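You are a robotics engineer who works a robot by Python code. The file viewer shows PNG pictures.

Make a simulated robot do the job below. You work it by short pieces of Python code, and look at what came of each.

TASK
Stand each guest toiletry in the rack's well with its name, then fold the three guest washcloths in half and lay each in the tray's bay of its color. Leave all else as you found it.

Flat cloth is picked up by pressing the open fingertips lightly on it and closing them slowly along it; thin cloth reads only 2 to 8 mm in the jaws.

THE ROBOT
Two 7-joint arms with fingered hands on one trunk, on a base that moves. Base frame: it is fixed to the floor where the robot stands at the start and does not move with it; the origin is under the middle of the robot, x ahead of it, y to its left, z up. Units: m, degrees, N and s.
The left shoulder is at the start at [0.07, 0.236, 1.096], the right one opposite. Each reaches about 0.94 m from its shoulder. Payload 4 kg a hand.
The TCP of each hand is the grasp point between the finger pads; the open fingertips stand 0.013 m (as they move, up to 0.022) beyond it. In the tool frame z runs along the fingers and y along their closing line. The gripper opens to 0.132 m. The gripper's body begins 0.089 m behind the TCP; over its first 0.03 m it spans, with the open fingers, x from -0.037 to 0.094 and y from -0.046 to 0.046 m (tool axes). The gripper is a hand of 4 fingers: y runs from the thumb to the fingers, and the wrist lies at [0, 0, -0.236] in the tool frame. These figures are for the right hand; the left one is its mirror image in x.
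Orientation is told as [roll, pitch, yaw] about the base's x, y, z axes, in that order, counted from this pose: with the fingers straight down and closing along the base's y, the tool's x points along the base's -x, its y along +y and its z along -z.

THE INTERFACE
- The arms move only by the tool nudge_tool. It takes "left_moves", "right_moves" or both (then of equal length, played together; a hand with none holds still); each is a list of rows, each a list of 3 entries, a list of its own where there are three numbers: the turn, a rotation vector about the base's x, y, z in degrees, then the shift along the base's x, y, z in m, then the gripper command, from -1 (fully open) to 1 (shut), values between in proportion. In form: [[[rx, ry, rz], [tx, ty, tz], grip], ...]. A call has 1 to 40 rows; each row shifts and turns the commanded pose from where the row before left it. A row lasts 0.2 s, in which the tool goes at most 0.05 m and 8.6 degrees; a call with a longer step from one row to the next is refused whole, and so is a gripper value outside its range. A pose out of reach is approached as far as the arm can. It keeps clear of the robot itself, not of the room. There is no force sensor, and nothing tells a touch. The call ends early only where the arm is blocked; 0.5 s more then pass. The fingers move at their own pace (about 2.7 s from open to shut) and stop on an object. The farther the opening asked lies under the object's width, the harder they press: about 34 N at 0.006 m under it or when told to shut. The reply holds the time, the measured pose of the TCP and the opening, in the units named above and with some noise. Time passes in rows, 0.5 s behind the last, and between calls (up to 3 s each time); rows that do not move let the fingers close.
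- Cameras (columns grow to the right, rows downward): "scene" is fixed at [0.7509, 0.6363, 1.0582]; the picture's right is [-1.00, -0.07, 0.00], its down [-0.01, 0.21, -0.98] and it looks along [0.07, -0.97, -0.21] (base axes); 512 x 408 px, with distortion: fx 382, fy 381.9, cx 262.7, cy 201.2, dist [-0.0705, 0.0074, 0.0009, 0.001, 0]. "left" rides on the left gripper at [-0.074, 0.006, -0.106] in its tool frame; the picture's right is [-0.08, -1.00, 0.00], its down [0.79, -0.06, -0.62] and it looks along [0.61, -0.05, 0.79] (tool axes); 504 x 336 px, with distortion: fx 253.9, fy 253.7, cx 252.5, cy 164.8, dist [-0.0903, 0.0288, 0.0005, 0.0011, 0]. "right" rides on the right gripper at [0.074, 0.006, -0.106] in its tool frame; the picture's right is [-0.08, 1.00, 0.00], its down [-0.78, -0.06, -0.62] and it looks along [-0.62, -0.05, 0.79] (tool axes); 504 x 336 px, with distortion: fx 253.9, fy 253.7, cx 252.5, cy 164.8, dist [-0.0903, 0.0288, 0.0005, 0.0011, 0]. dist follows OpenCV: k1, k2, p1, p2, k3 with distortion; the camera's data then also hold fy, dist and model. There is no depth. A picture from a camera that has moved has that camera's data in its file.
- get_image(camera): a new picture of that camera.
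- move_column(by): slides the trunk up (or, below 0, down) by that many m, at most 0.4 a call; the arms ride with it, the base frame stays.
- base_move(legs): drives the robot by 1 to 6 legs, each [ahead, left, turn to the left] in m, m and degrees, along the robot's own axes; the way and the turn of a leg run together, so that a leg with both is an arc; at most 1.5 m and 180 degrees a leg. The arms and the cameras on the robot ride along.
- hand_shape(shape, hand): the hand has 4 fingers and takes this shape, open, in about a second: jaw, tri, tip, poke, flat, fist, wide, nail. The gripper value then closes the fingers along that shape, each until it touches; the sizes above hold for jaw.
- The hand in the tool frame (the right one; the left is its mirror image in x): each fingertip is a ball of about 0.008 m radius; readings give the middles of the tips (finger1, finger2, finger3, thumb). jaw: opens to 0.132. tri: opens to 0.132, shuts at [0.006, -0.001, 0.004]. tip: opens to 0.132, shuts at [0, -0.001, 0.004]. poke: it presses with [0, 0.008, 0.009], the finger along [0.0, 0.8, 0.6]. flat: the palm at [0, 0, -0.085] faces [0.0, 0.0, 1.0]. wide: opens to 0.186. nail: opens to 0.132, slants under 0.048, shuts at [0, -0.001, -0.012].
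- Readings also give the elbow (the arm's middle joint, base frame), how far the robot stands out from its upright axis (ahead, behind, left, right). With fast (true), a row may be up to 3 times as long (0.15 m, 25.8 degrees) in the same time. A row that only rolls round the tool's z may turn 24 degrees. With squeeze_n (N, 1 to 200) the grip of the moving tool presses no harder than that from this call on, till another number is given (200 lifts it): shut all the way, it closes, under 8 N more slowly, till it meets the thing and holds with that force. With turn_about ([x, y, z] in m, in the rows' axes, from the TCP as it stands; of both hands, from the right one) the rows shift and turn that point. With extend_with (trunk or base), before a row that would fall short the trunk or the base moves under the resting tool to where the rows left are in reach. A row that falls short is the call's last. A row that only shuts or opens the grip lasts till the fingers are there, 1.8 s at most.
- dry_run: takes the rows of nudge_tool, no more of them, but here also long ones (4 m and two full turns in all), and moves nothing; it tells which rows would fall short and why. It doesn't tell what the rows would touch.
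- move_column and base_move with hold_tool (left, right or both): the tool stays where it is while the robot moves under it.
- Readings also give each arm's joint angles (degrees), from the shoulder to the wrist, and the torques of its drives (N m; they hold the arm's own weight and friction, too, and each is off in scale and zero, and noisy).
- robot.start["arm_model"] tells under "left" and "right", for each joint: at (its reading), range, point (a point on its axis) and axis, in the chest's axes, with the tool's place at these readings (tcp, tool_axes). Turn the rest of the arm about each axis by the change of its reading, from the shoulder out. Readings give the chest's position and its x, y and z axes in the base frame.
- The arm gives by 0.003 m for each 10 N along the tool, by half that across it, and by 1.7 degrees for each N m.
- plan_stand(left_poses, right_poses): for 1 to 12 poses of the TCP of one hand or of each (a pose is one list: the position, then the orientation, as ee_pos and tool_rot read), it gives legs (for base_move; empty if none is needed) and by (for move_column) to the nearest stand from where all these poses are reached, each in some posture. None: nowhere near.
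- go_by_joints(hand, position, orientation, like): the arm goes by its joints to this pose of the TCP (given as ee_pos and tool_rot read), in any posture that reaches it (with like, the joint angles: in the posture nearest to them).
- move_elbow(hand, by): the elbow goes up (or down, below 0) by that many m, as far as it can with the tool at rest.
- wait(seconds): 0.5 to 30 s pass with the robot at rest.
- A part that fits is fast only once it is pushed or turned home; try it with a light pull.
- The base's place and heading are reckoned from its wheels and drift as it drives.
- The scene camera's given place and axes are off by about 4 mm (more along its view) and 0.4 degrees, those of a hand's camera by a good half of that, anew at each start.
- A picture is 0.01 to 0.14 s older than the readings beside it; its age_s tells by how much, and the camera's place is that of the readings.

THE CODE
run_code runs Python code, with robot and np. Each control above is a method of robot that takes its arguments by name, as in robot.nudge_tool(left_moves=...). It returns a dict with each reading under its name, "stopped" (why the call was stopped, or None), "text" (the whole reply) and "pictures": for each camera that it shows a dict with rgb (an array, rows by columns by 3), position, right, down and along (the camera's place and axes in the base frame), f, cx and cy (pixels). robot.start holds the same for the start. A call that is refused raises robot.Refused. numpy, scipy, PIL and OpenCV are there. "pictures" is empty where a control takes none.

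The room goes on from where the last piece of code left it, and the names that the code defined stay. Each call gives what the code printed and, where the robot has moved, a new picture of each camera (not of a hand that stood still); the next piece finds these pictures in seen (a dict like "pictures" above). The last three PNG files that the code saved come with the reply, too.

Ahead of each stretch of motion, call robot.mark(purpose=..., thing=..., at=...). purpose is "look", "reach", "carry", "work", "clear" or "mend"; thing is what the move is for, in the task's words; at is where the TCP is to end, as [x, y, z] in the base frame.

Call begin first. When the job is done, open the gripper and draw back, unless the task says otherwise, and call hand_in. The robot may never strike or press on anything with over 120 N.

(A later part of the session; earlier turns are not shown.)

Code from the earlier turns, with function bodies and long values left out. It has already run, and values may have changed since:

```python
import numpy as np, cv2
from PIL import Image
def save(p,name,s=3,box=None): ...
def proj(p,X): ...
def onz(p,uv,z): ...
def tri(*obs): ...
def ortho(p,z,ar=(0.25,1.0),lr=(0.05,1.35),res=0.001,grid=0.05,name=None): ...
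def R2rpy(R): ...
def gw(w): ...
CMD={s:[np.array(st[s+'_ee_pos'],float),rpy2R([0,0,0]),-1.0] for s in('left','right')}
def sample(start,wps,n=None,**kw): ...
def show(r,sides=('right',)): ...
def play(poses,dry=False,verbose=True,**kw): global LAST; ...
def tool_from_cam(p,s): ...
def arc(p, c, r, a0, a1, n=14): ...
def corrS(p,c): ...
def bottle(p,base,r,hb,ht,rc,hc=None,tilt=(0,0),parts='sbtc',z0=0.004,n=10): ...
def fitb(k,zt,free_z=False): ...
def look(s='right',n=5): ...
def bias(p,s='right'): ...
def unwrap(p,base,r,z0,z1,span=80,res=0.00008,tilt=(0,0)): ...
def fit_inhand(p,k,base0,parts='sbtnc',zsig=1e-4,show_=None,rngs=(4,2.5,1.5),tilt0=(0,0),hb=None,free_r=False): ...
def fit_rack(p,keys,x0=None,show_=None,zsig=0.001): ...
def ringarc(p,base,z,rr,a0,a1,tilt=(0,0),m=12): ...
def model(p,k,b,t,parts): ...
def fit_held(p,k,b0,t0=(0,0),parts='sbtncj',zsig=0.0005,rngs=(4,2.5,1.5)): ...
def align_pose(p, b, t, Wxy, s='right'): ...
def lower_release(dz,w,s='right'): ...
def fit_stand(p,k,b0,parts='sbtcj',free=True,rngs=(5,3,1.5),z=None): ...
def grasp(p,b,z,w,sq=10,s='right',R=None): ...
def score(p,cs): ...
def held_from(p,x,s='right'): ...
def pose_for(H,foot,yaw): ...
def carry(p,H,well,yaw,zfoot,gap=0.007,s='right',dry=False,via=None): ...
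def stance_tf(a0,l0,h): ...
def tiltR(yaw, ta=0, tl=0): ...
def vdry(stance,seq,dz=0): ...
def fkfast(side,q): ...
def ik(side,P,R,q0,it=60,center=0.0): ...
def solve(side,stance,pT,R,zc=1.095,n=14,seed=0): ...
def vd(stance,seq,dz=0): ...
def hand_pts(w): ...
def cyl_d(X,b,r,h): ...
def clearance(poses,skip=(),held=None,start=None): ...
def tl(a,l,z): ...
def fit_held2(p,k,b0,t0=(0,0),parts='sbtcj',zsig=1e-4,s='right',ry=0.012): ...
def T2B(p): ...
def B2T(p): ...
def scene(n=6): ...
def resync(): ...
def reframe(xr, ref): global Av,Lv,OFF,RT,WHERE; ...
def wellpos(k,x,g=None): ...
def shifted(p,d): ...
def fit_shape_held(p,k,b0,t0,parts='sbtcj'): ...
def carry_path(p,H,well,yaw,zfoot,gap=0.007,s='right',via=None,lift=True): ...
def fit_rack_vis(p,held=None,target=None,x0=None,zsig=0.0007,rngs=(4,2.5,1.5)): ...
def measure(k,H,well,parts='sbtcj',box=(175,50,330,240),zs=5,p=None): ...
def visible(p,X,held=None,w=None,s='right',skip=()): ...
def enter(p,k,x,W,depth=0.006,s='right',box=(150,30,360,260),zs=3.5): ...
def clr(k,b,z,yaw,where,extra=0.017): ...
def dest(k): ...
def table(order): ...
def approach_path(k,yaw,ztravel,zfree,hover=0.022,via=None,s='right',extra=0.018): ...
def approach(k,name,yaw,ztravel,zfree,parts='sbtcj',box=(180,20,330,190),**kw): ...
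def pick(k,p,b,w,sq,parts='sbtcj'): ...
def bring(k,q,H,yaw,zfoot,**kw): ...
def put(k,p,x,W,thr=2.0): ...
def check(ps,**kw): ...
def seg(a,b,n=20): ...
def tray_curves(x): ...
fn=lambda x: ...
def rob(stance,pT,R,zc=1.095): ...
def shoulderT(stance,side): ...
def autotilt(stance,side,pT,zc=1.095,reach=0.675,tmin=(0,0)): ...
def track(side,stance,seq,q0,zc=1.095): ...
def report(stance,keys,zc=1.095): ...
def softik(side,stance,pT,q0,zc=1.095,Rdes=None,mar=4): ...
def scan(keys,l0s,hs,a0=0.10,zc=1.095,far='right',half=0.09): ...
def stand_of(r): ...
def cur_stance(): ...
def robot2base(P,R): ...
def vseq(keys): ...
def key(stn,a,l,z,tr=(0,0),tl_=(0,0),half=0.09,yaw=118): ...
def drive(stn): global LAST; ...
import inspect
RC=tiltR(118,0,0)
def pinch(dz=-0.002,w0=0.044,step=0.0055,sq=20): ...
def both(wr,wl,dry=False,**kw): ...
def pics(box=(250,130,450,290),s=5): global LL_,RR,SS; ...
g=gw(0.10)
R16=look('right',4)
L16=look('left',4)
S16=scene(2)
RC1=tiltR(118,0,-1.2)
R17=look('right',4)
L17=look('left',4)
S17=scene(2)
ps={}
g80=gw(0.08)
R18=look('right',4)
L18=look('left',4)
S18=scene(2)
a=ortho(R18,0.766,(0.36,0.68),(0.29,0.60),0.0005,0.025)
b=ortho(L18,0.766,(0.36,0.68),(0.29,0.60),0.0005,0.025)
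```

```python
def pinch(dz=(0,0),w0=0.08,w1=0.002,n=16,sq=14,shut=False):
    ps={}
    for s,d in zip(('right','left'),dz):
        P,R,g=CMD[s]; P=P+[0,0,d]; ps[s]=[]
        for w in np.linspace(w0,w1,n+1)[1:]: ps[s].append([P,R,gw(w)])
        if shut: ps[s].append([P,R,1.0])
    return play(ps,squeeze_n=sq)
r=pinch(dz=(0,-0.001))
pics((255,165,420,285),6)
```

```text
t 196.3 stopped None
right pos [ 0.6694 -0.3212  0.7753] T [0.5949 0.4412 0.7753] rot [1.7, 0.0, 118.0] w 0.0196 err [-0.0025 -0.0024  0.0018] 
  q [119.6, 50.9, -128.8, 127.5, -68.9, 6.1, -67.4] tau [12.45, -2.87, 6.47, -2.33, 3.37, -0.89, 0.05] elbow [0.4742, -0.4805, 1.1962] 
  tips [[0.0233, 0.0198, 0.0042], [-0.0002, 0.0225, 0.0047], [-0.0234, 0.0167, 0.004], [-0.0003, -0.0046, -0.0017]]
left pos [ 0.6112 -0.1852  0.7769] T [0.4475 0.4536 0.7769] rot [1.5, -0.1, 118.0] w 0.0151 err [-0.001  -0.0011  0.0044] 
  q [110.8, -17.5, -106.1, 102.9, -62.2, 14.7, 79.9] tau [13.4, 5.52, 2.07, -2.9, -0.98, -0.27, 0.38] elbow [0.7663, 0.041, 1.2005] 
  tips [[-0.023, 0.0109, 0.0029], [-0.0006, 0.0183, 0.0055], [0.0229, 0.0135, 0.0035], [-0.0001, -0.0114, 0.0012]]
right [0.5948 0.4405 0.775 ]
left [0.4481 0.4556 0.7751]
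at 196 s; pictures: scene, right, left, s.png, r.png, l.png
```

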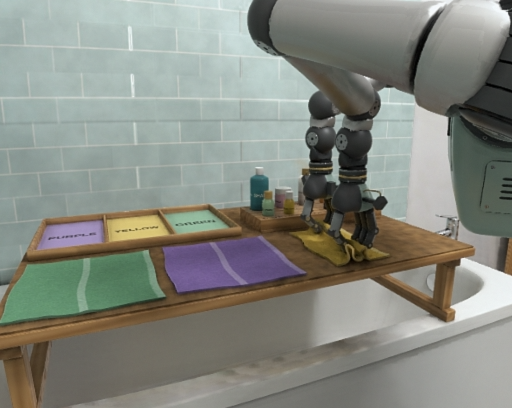

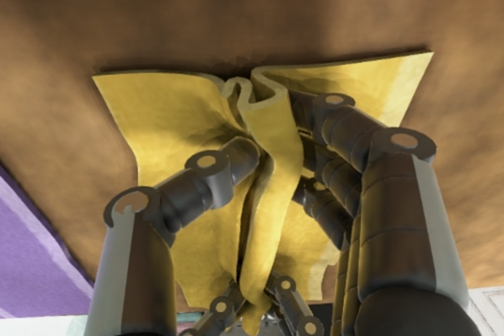

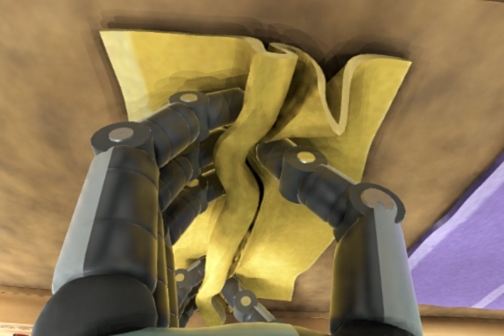

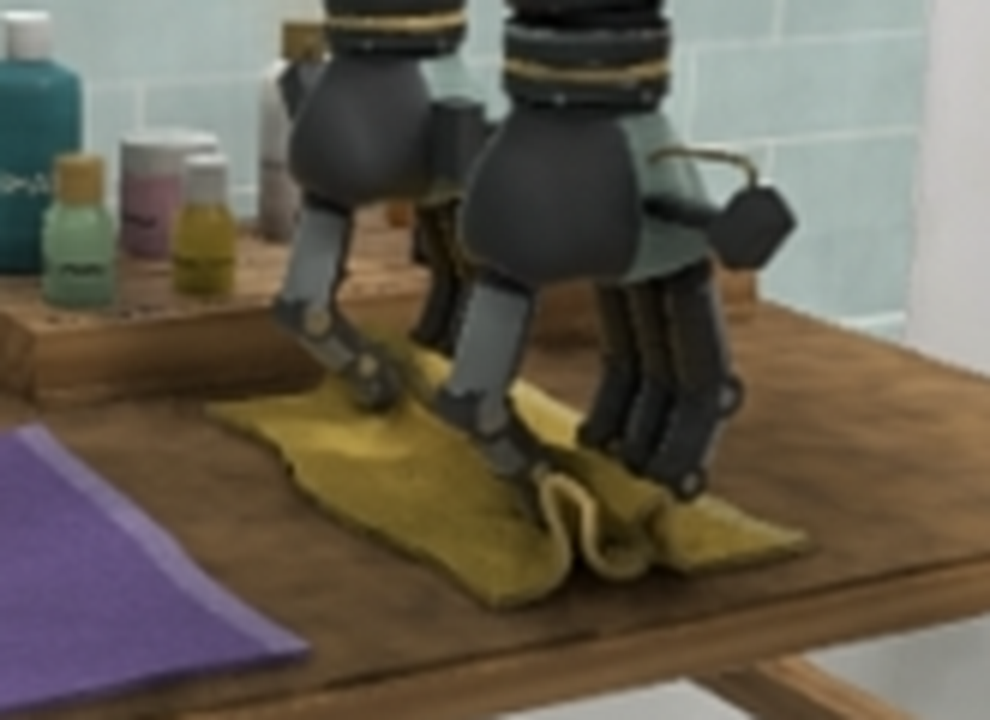

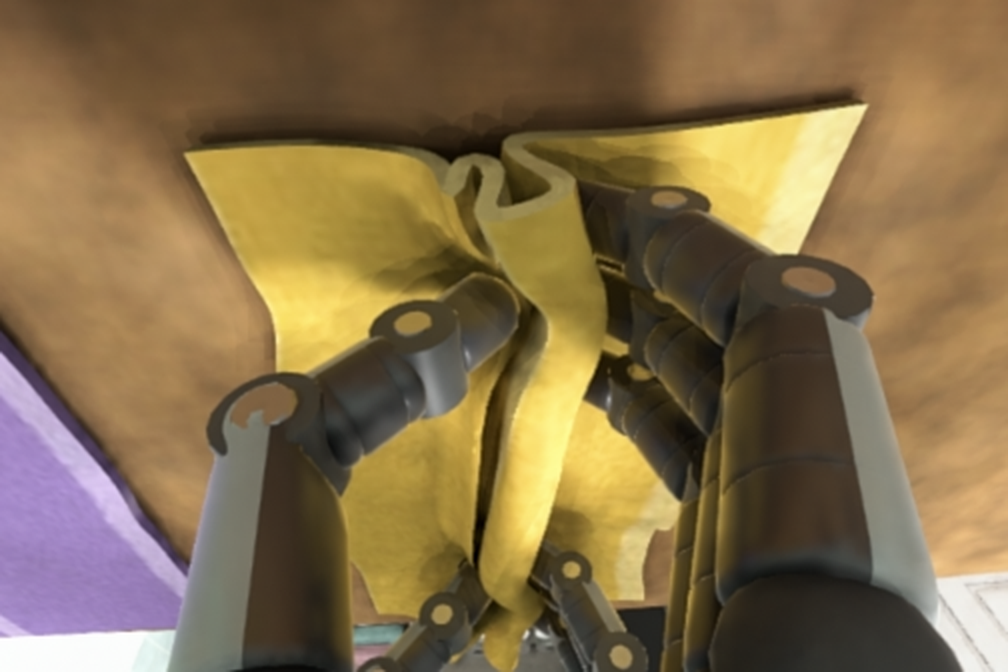

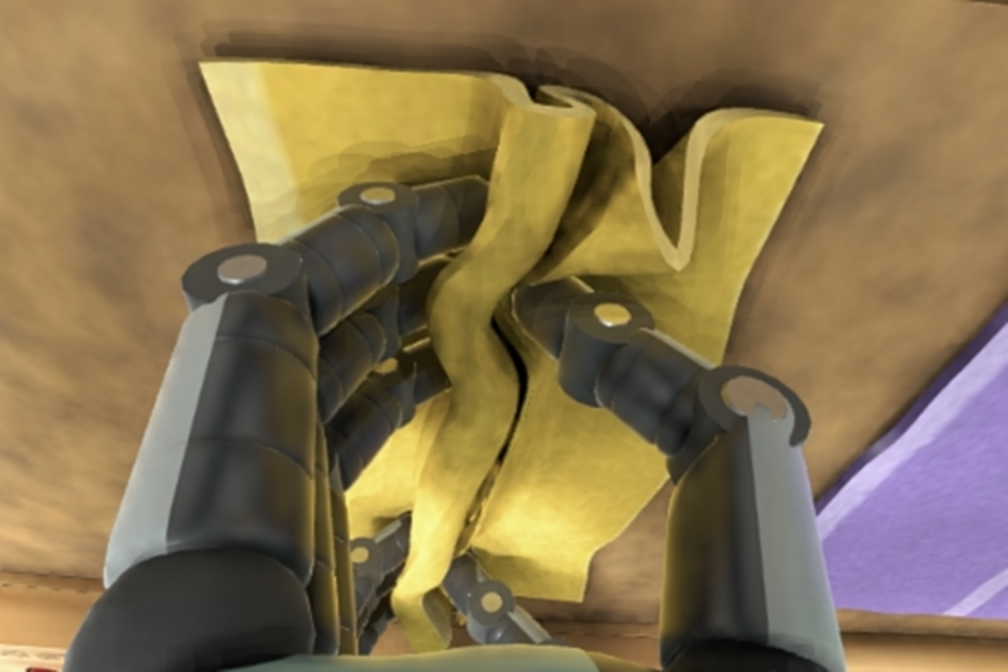

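```python
robot.mark(purpose='work',thing='yellow washcloth',at=[float(x) for x in tl(0.592,0.45,0.90)])
r=both([dict(p=tl(0.594,0.4445,0.80),v=0.03,b=0.01),dict(p=tl(0.592,0.45,0.90),R=RC,v=0.07)],[dict(p=tl(0.447,0.455,0.80),v=0.03,b=0.01),dict(p=tl(0.445,0.45,0.90),R=RC,v=0.07)])
pics((255,135,420,285),6)
```

```text
t 199.5 stopped None
right pos [ 0.6778 -0.3147  0.8986] T [0.5932 0.4516 0.8986] rot [-0.1, -0.1, 118.1] w 0.0078 err [ 0.002  -0.0003 -0.0014] 
  q [136.8, 51.4, -124.3, 128.8, -76.0, 23.9, -66.9] tau [14.22, -3.5, 5.3, -3.98, -0.36, -0.35, 0.03] elbow [0.4358, -0.4666, 1.2556] 
  tips [[0.0224, 0.0118, 0.0041], [-0.0014, 0.018, 0.0062], [-0.0228, 0.0108, 0.0039], [-0.0005, -0.0053, 0.0013]]
left pos [ 0.6093 -0.1839  0.9024] T [0.4455 0.4525 0.9024] rot [0.0, -0.3, 118.0] w 0.0105 err [0.0025 0.0007 0.0024] 
  q [123.4, -13.8, -93.2, 102.9, -70.5, 28.8, 79.6] tau [12.43, 6.87, 5.26, -4.23, -0.16, 0.36, 0.23] elbow [0.7437, 0.0669, 1.2756] 
  tips [[-0.0239, 0.0086, 0.0028], [0.0002, 0.0151, 0.0056], [0.0231, 0.0099, 0.0041], [0.0001, -0.0086, 0.0012]]
right [0.5933 0.4495 0.899 ]
left [0.4489 0.4536 0.901 ]
at 200 s; pictures: scene, right, left, s.png, r.png, l.png
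```

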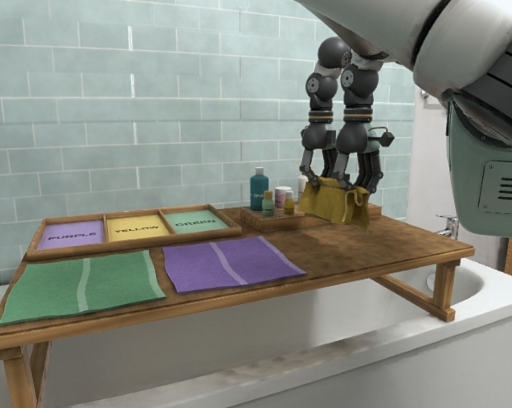

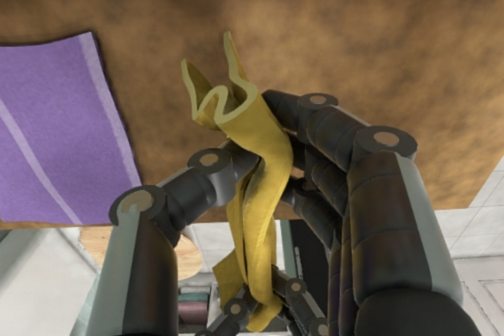

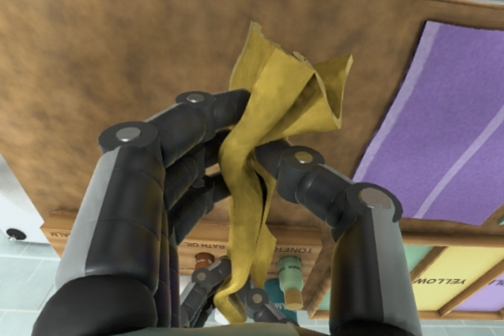

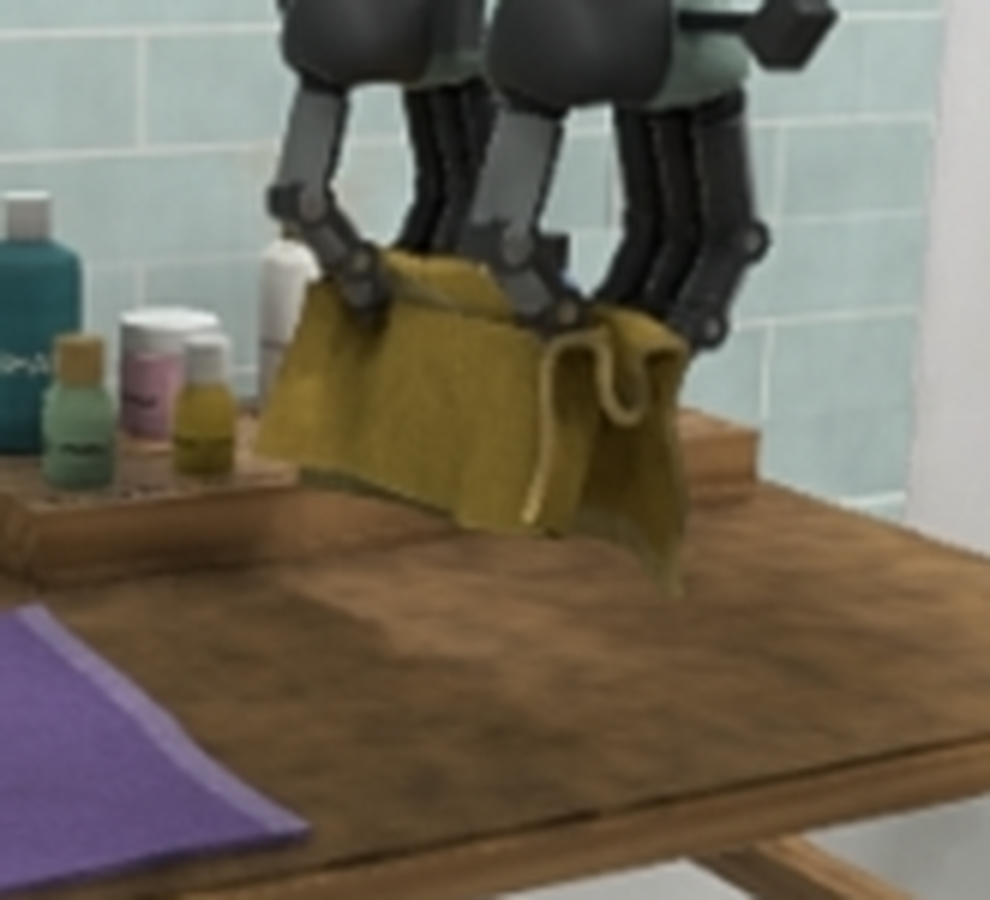

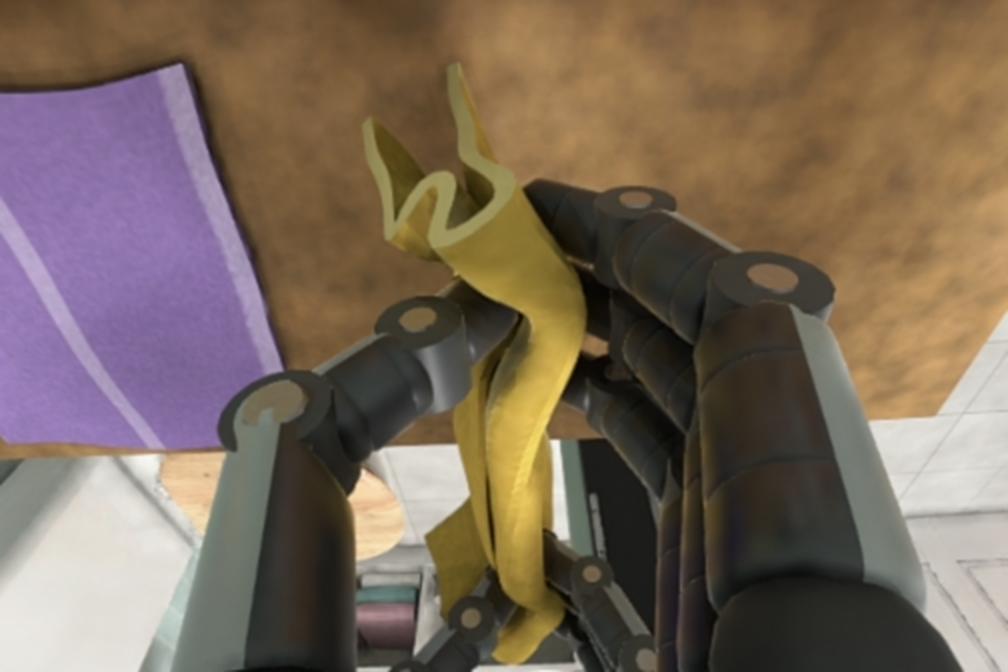

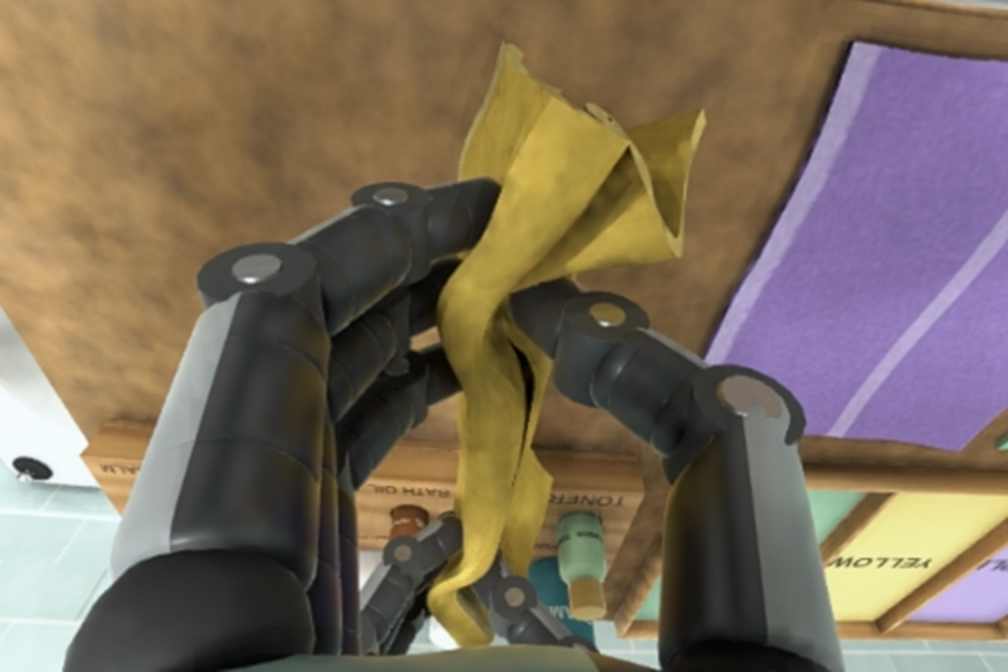

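```python
def tcp_for(tip,R,loc): return np.asarray(tip)-R@np.asarray(loc)
def thumb_loc(w): return np.array([0,-(w/2+0.010),0.0035])
AR,AL=0.592,0.445
R10_=tiltR(118,0,-10); R20_=tiltR(118,0,-20)
keys={'right':[], 'left':[]}
for s,a_ in(('right',AR),('left',AL)):
    keys[s]=[[tl(a_,0.32,0.86),RC,CMD[s][2]],[tl(a_,0.27,0.83),R10_,CMD[s][2]],[tl(a_,0.225,0.785),R10_,CMD[s][2]],
             [tcp_for(tl(a_,0.28,0.775),R20_,thumb_loc(0.08)),R20_,gw(0.08)],[tcp_for(tl(a_,0.51,0.772),R20_,thumb_loc(0.08)),R20_,gw(0.08)]]
r=play(keys,dry=True)
print(clearance(keys['right']))
```

```text
5 rows: left hand would fall short: row 1, 2, 3, 4, 5 (row 1: the arm would meet the robot's body; short by 0.096 m and 0.0 degrees; another posture of the arm reaches the last pose; with extend_with the robot looks for a place from which the rows are in reach)
right hand would fall short: row 1, 2, 3, 4 (row 1: joint 3, 5 at its end (1 is at the shoulder); short by 0.005 m and 0.0 degrees; another posture of the arm reaches the last pose; with extend_with the robot looks for a place from which the rows are in reach)
left fingertips at the last pose, as now bent (base frame): [[0.602, -0.161, 0.793], [0.607, -0.185, 0.792], [0.622, -0.203, 0.793], [0.628, -0.173, 0.789]]
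right fingertips at the last pose, as now bent (base frame): [[0.689, -0.334, 0.791], [0.672, -0.317, 0.791], [0.668, -0.293, 0.79], [0.693, -0.306, 0.788]]
{}
at 200 s; pictures: scene
```

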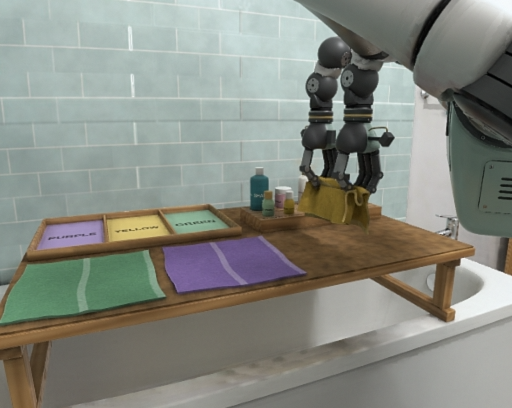

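```python
H=0.0735;AC=0.83
for stn in [(0.11,0.56,40),(0.11,0.575,48),(0.11,0.575,34)]:
  for tr,tl_ in [((15,5),(25,-5)),((22,0),(28,-8)),((10,10),(25,0))]:
    ks=[key(stn,0.6,0.75,0.92,(5,5),(5,0),half=H),key(stn,0.72,0.86,0.91,(15,12),(15,0),half=H),key(stn,AC,0.93,0.86,(tr[0]+5,tr[1]+8),tl_,half=H),key(stn,AC,0.86,0.785,tr,tl_,half=H),key(stn,AC,0.82,0.79,tr,tl_,half=H)]
    print(stn,tr,tl_,vseq(ks))
```

```text
(0.11, 0.56, 40) (15, 5) (25, -5) every row is in reach
(0.11, 0.56, 40) (22, 0) (28, -8) every row is in reach
(0.11, 0.56, 40) (10, 10) (25, 0) every row is in reach
(0.11, 0.575, 48) (15, 5) (25, -5) left hand : row 3, 4, 5 (row 3: the arm would meet the robot's body; short by 0.067 m and 6.0 degrees; no clear posture reaches the last pose from here; it does with the base 0.0 m ahead and -0.1 to the left; it does with the tool turned by [-14.0, -5.0, 1.0] 
(0.11, 0.575, 48) (22, 0) (28, -8) left hand : row 3, 4, 5 (row 3: joint 2 at its end; short by 0.019 m and 2.0 degrees; no clear posture reaches the last pose from here; it does with the base 0.0 m ahead and -0.1 to the left; it does with the tool turned by [-6.0, -12.0, 6.0] degrees about the
(0.11, 0.575, 48) (10, 10) (25, 0) left hand : row 3, 4, 5 (row 3: the arm would meet the robot's body; short by 0.08 m and 5.0 degrees; no clear posture reaches the last pose from here; it does with the base 0.0 m ahead and -0.1 to the left; it does with the tool turned by [-14.0, -5.0, 0.0] d
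(0.11, 0.575, 34) (15, 5) (25, -5) right hand : row 3, 4 (row 3: joint 3 at its end; short by 0.021 m and 1.0 degrees; the last pose is in reach with the trunk moved by 0.05 m
(0.11, 0.575, 34) (22, 0) (28, -8) right hand : row 3, 4 (row 3: joint 3 at its end; short by 0.019 m and 2.0 degrees; no clear posture reaches the last pose from here; it does with the base 0.1 m ahead and 0.0 to the left; it does with the tool turned by [8.0, -11.0, 6.0] degrees about the bas
(0.11, 0.575, 34) (10, 10) (25, 0) right hand : row 3, 4 (row 3: joint 3 at its end; short by 0.016 m and 1.0 degrees; the last pose is in reach with the trunk moved by -0.05 m
at 200 s; pictures: scene
```

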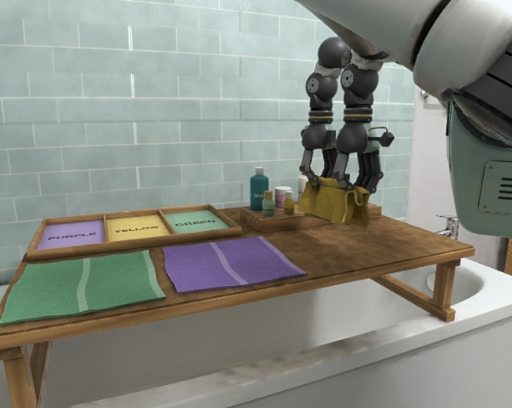

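```python
robot.mark(purpose='carry',thing='yellow washcloth',at=[float(x) for x in tl(0.90,0.85,0.79)])
r=drive((0.11,0.56,40))
old={s:CMD[s][0].copy() for s in CMD}
o=resync(); 
for s in CMD: print(s,B2T(CMD[s][0]),R2rpy(CMD[s][1]),CMD[s][0]-old[s])
S=scene(3); save(S,'s.png',2)
a=ortho(o['right'],0.766,(0.36,1.0),(0.45,1.15),0.0012,0.05); b=ortho(o['left'],0.784,(0.36,1.0),(0.45,1.15),0.0012,0.05)
Image.fromarray(np.hstack([a,b])).save('o.png')
show(r,('right','left'))
```

```text
[0.12386494247296798, 0.140910092953746, -1.404096597634748] stopped None t 202.3 now [ 0.108  0.561 40.504]
left [0.4518 0.6326 0.9001] [ -0.0271  -0.2603 116.7946] [ 0.0022 -0.0056  0.0001]
right [0.5965 0.6276 0.8984] [  0.0148  -0.052  117.0404] [-0.0013 -0.0049 -0.0016]
t 202.3 stopped None
right pos [ 0.8364 -0.235   0.8974] T [0.5972 0.6291 0.8974] rot [0.1, -0.1, 117.0] w 0.0078 err [ 0.0017  0.0001 -0.001 ] 
  q [136.8, 51.3, -124.2, 128.8, -76.1, 24.0, -66.9] tau [14.35, -3.47, 5.57, -3.42, -0.31, -0.41, 0.02] elbow [0.5894, -0.3857, 1.255] 
  tips [[0.0224, 0.0118, 0.0041], [-0.0014, 0.018, 0.0062], [-0.0228, 0.0108, 0.0039], [-0.0005, -0.0053, 0.0013]]
left pos [ 0.7708 -0.1032  0.9004] T [0.4501 0.633  0.9004] rot [0.1, -0.3, 116.8] w 0.0105 err [-0.0004  0.0017  0.0003] 
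  q [123.3, -13.9, -93.2, 102.9, -70.5, 28.8, 79.6] tau [12.8, 6.61, 5.94, -4.88, -0.11, 0.29, 0.34] elbow [0.9111, 0.1469, 1.274] 
  tips [[-0.0236, 0.0077, 0.0033], [0.0002, 0.0151, 0.0056], [0.0231, 0.0099, 0.0041], [0.0001, -0.0086, 0.0012]]
at 203 s; pictures: scene, right, left, s.png, o.png
```

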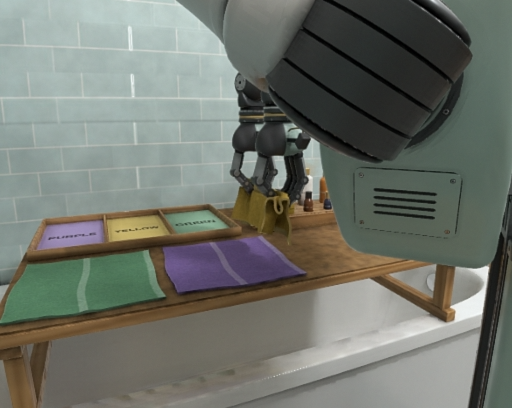

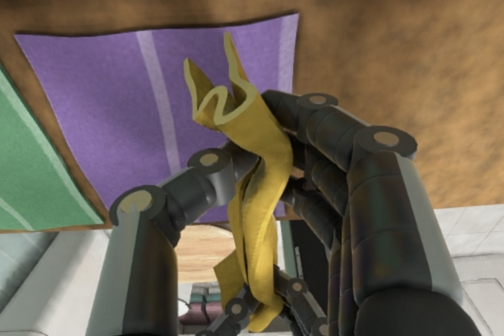

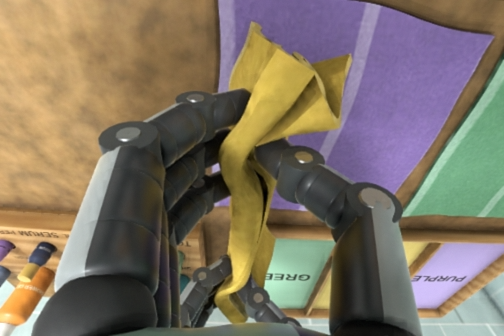

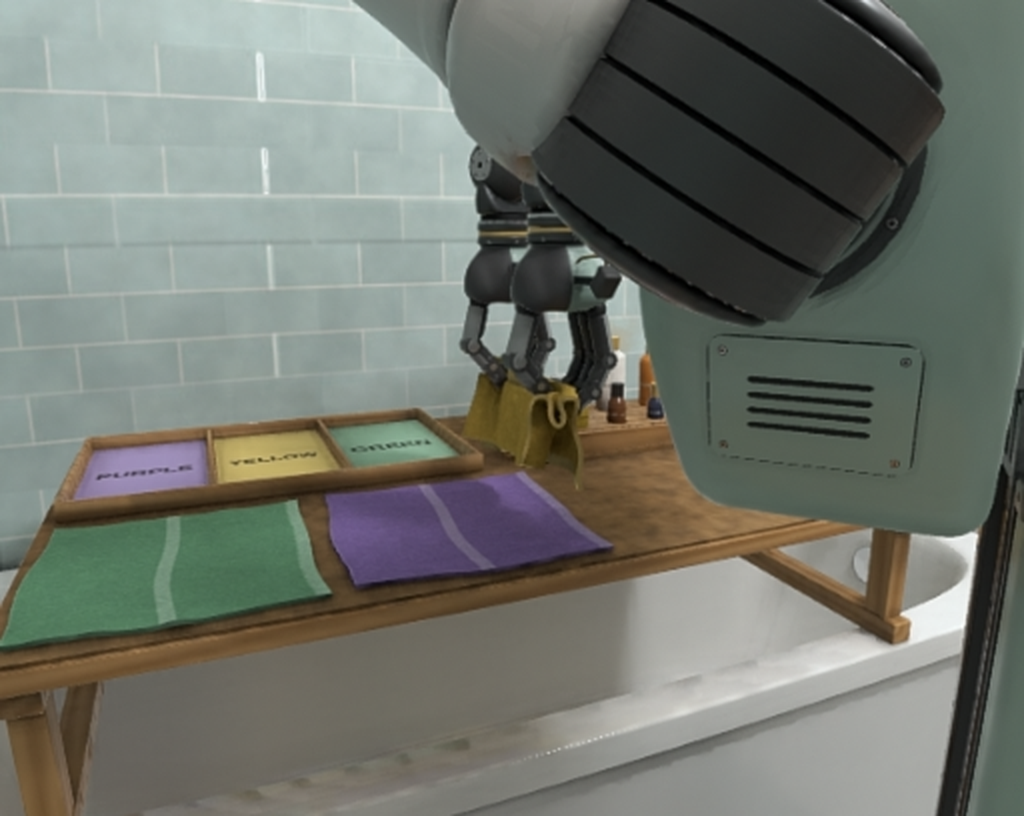

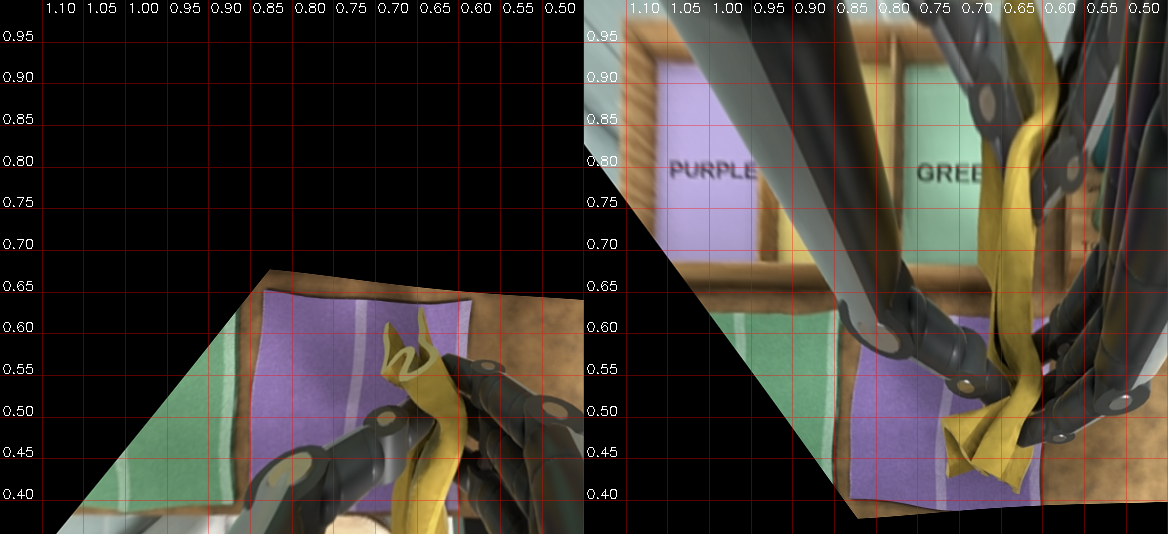

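```python
def pair(a,l,z,tr,tl_,H=0.0735,v=0.15,b=0.05,g=None,dz=(0,0)):
    wr=dict(p=tl(a+H,l,z+dz[0]),R=tiltR(118,*tr),v=v,b=b); wl=dict(p=tl(a-H,l,z+dz[1]),R=tiltR(118,*tl_),v=v,b=b)
    if g is not None: wr['g']=g; wl['g']=g
    return wr,wl
def seq(prs,dry=False,**kw): return both([p[0] for p in prs],[p[1] for p in prs],dry=dry,**kw)
P1=[pair(0.64,0.78,0.91,(8,5),(8,0),b=0.08),pair(0.76,0.895,0.905,(17,10),(20,-2),b=0.06),pair(0.828,0.925,0.885,(22,10),(25,-4),v=0.1)]
r=seq(P1,dry=True)
if 'every row is in reach' in r['text']:
    r=seq(P1)
    pics((60,150,260,270),5)
```

```text
18 rows: right hand would fall short: row 18 (row 18: joint 3 at its end (1 is at the shoulder); short by 0.007 m and 0.0 degrees; another posture of the arm reaches the last pose; with extend_with the robot looks for a place from which the rows are in reach)
left fingertips at the last pose, as now bent (base frame): [[1.155, -0.219, 0.874], [1.159, -0.242, 0.881], [1.173, -0.257, 0.893], [1.179, -0.229, 0.884]]
right fingertips at the last pose, as now bent (base frame): [[1.242, -0.391, 0.887], [1.228, -0.375, 0.876], [1.224, -0.352, 0.87], [1.247, -0.363, 0.884]]
at 203 s; pictures: scene
```

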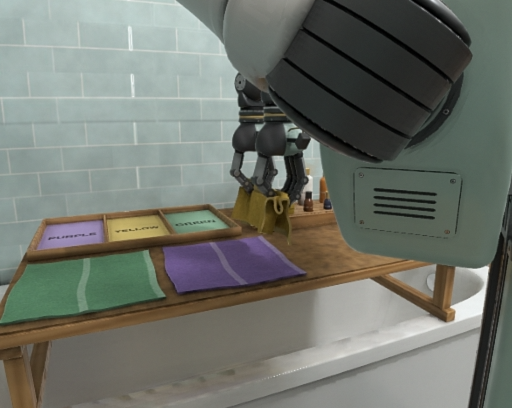

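```python
P1=[pair(0.64,0.78,0.91,(8,6),(8,0),b=0.08),pair(0.76,0.895,0.905,(17,13),(20,-2),b=0.06),pair(0.828,0.925,0.885,(23,15),(25,-4),v=0.1)]
r=seq(P1+[pair(0.828,0.91,0.84,(23,11),(25,-5)),pair(0.828,0.855,0.787,(21,1),(26,-7))],dry=True)
if 'every row is in reach' in r['text']:
    r=seq(P1)
    pics((20,130,260,270),4)
```

```text
22 rows: every row is in reach
left fingertips at the last pose, as now bent (base frame): [[1.093, -0.252, 0.776], [1.097, -0.275, 0.784], [1.111, -0.29, 0.796], [1.118, -0.262, 0.786]]
right fingertips at the last pose, as now bent (base frame): [[1.18, -0.423, 0.791], [1.165, -0.408, 0.78], [1.161, -0.385, 0.774], [1.185, -0.395, 0.786]]
t 206.9 stopped None
right pos [ 1.2432 -0.3641  0.8845] T [0.9022 0.9277 0.8845] rot [-14.9, 22.2, 115.2] w 0.0075 err [ 0.0027  0.0007 -0.0005] 
  q [104.2, 6.4, -127.7, 31.1, -58.8, 21.9, -105.3] tau [26.85, 1.99, 0.87, -6.94, 1.18, -1.25, 0.07] elbow [0.8349, -0.2247, 1.1612] 
  tips [[0.0224, 0.0118, 0.0041], [0.0004, 0.0166, 0.0061], [-0.0234, 0.0091, 0.0031], [-0.0001, -0.0057, 0.0007]]
left pos [ 1.1728 -0.2339  0.885 ] T [0.7542 0.9266 0.885 ] rot [3.9, 24.9, 118.9] w 0.0099 err [0.0013 0.0011 0.    ] 
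  q [107.7, -12.3, -121.5, 42.7, -48.8, 31.0, 30.8] tau [23.12, 4.09, 2.29, -5.5, -0.04, 0.2, 0.23] elbow [0.9629, 0.1402, 1.1802] 
  tips [[-0.0236, 0.0077, 0.0033], [0.0002, 0.0151, 0.0056], [0.0231, 0.0099, 0.0041], [0.0, -0.0103, 0.001]]
right [0.903  0.927  0.8847]
left [0.7577 0.9269 0.8829]
at 208 s; pictures: scene, right, left, s.png, r.png, l.png
```

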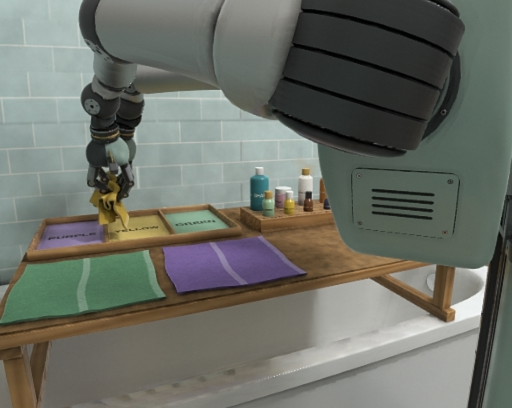

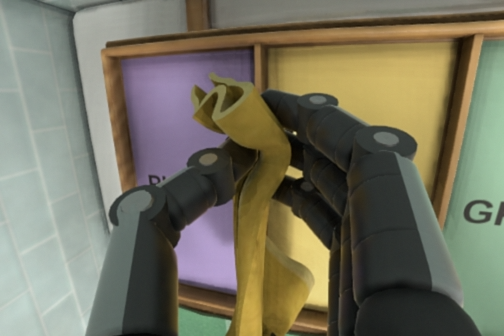

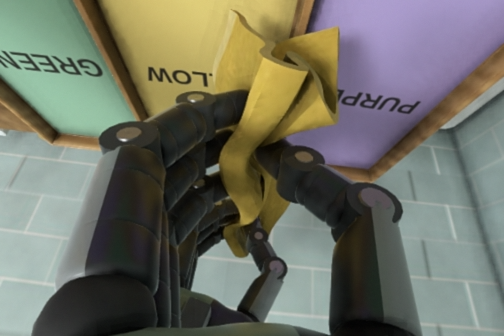

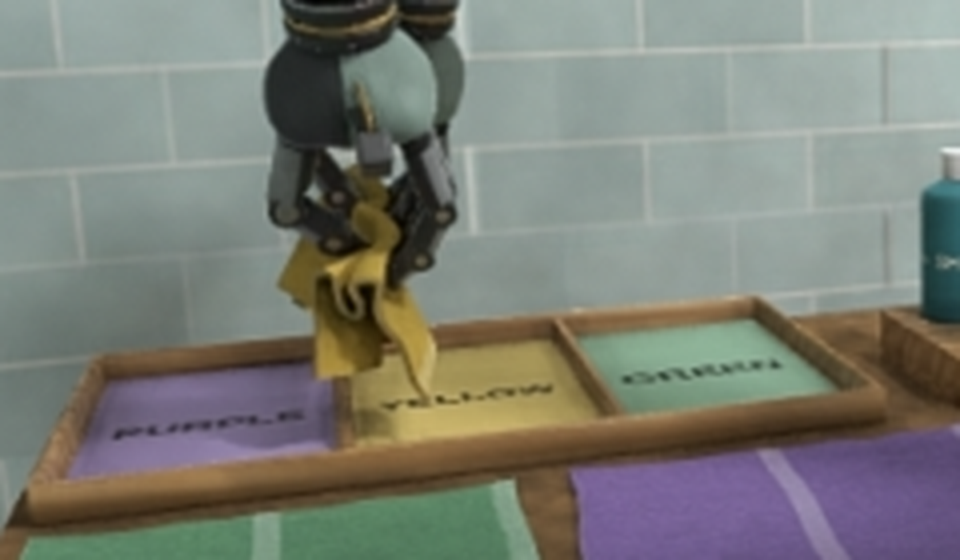

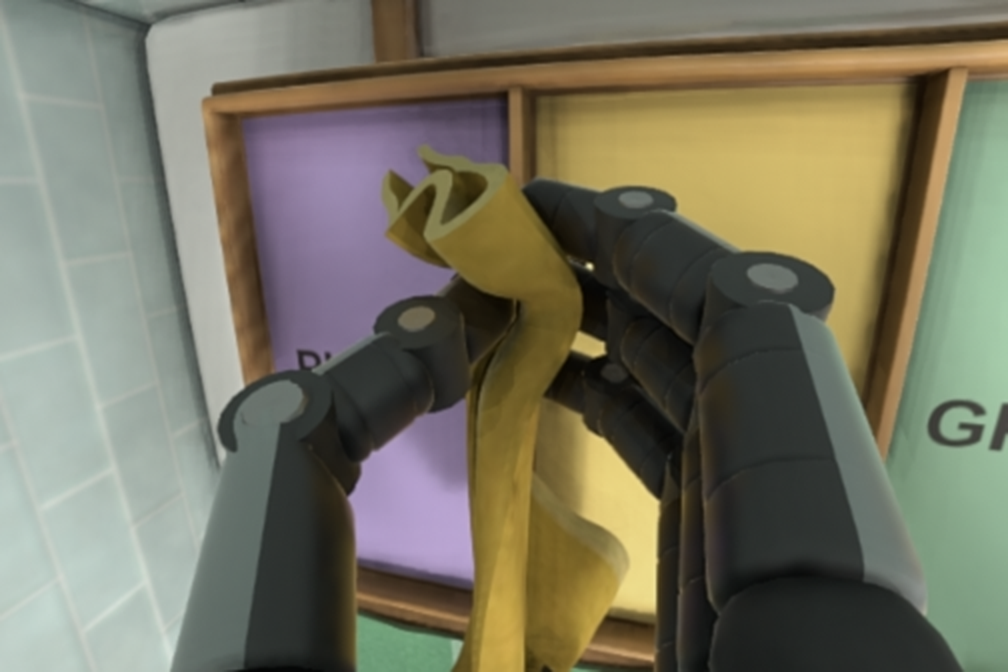

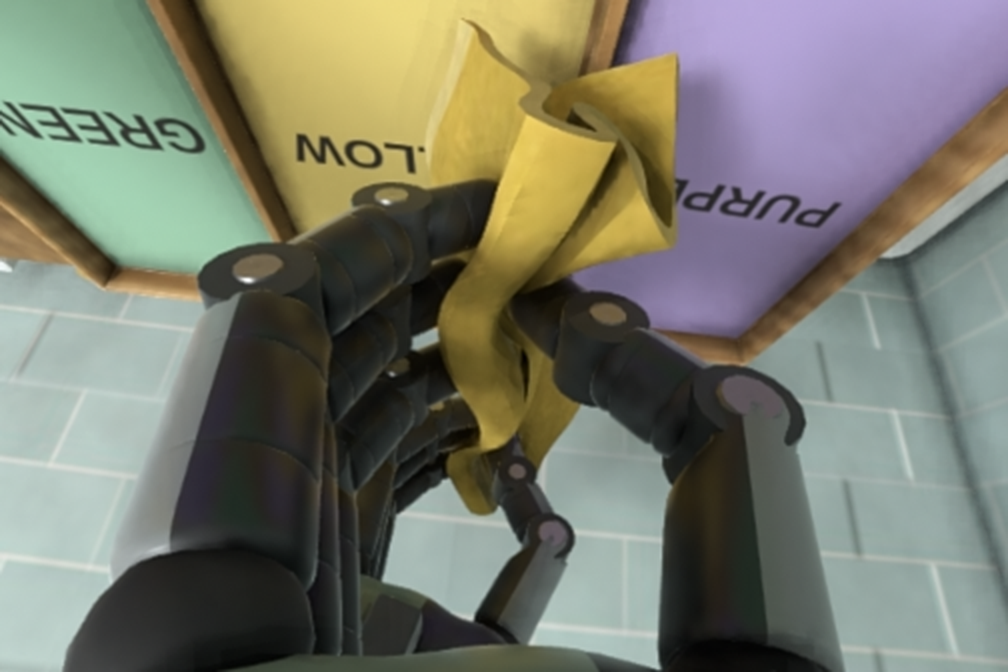

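```python
a=ortho(RR,0.784,(0.64,1.02),(0.70,1.16),0.0008,0.025); b=ortho(LL_,0.784,(0.64,1.02),(0.70,1.16),0.0008,0.025)
Image.fromarray(np.hstack([a,b])).save('o.png')
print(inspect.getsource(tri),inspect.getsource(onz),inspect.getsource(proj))
```

```text
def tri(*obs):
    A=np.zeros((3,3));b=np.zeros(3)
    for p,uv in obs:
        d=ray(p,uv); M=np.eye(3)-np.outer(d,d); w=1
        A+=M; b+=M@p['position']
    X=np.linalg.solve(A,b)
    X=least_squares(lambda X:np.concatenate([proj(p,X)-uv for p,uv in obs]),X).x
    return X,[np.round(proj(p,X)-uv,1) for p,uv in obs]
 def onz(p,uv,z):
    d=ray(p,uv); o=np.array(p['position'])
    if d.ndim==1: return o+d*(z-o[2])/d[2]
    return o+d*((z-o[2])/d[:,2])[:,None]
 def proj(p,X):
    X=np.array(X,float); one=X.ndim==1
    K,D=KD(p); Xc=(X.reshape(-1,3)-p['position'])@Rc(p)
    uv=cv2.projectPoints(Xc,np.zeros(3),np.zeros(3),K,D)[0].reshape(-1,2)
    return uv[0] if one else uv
at 208 s; pictures: o.png
```

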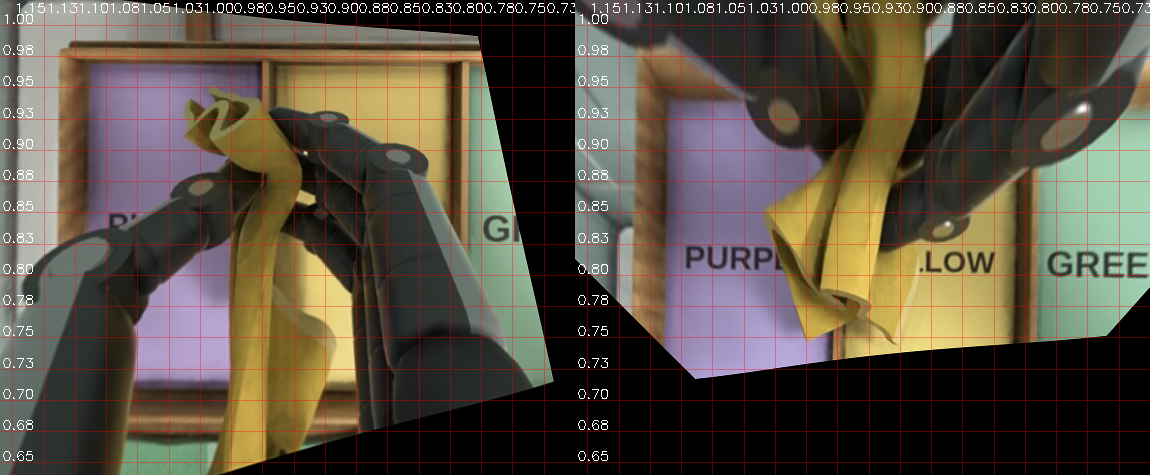

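```python
for nm,u,v in(('nearR',(126.2,228),(231.5,10)),('nearL',(99,224.5),(338.5,27))):
    X,e=tri((SS,np.array(u)),(LL_,np.array(v))); print(nm,B2T(X),e)
X,e=tri((SS,np.array((20+280/4,130+290/4))),(RR,np.array((195,85.)))); print('farL',B2T(X),e)
save(SS,'s.png',10,(70,160,170,250))
for l0,tr in((0.95,(25,22)),(0.965,(27,26))):
    r=seq([pair(0.83,l0,0.86,tr,(26,0),b=0.01),pair(0.83,0.91,0.825,(23,11),(25,-5)),pair(0.83,0.85,0.79,(21,1),(26,-7))],dry=True)
```

```text
nearR [0.7368 0.9044 0.7977] [array([-0.5,  0.1]), array([-0.1, -0. ])]
nearL [0.7279 0.9656 0.8165] [array([-0.6, -0.2]), array([-0.1, -0.1])]
farL [0.9392 0.9847 0.8275] [array([-0.2, -0.1]), array([0.1, 0. ])]
7 rows: every row is in reach
left fingertips at the last pose, as now bent (base frame): [[1.089, -0.256, 0.779], [1.093, -0.279, 0.787], [1.108, -0.294, 0.798], [1.115, -0.265, 0.789]]
right fingertips at the last pose, as now bent (base frame): [[1.177, -0.428, 0.794], [1.163, -0.412, 0.783], [1.159, -0.388, 0.778], [1.182, -0.399, 0.788]]
8 rows: every row is in reach
left fingertips at the last pose, as now bent (base frame): [[1.089, -0.256, 0.779], [1.093, -0.279, 0.787], [1.108, -0.294, 0.798], [1.115, -0.266, 0.789]]
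right fingertips at the last pose, as now bent (base frame): [[1.177, -0.428, 0.793], [1.163, -0.412, 0.783], [1.159, -0.388, 0.778], [1.182, -0.399, 0.788]]
at 208 s; pictures: scene, s.png
```

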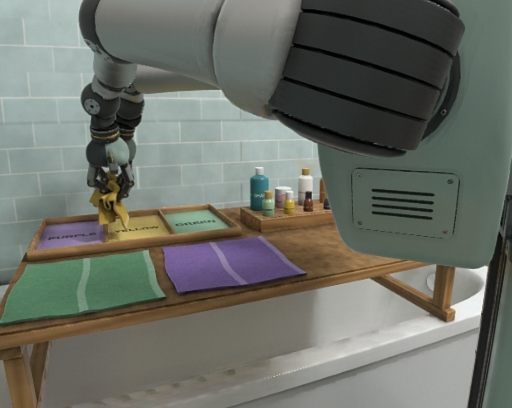

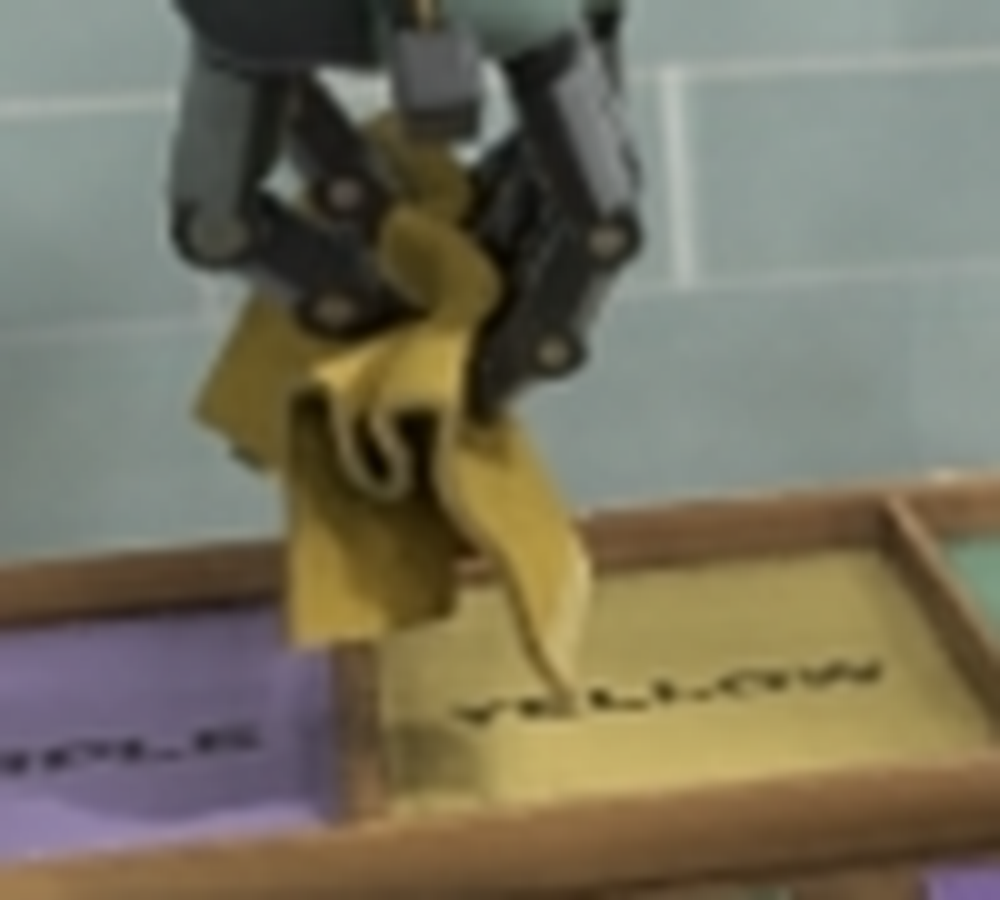

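```python
r=seq([pair(0.83,0.958,0.862,(26,24),(26,0),b=0.012,v=0.07),pair(0.83,0.945,0.848,(25,20),(26,-2),b=0.01,v=0.06),pair(0.83,0.895,0.822,(22,9),(25,-5),v=0.06),pair(0.83,0.845,0.795,(20,1),(25,-7),v=0.06)])
pics((70,160,190,260),8)
```

```text
t 211.0 stopped None
right pos [ 1.1723 -0.4049  0.7957] T [0.9049 0.8459 0.7957] rot [-1.5, 19.7, 117.7] w 0.0077 err [ 0.0015 -0.0008  0.0007] 
  q [98.5, 8.0, -132.8, 32.3, -63.3, 21.1, -107.7] tau [26.6, 2.63, 0.11, -7.25, 0.66, -1.44, 0.02] elbow [0.8359, -0.2346, 1.1251] 
  tips [[0.0224, 0.0118, 0.0041], [0.0004, 0.0166, 0.0061], [-0.0235, 0.0101, 0.0033], [-0.0003, -0.0053, 0.0007]]
left pos [ 1.1024 -0.2716  0.7946] T [0.7544 0.8468 0.7946] rot [6.9, 24.8, 119.4] w 0.0088 err [ 0.0006  0.0027 -0.0004] 
  q [100.1, -14.8, -119.7, 48.4, -44.0, 20.8, 36.7] tau [20.77, 3.54, 2.97, -4.25, -0.37, 0.45, 0.3] elbow [0.9573, 0.1268, 1.1361] 
  tips [[-0.0236, 0.0077, 0.0033], [0.0002, 0.0151, 0.0056], [0.0231, 0.0099, 0.0041], [0.0002, -0.0095, 0.0003]]
right [0.9061 0.8462 0.7952]
left [0.7582 0.8467 0.795 ]
at 211 s; pictures: scene, right, left, s.png, r.png, l.png
```

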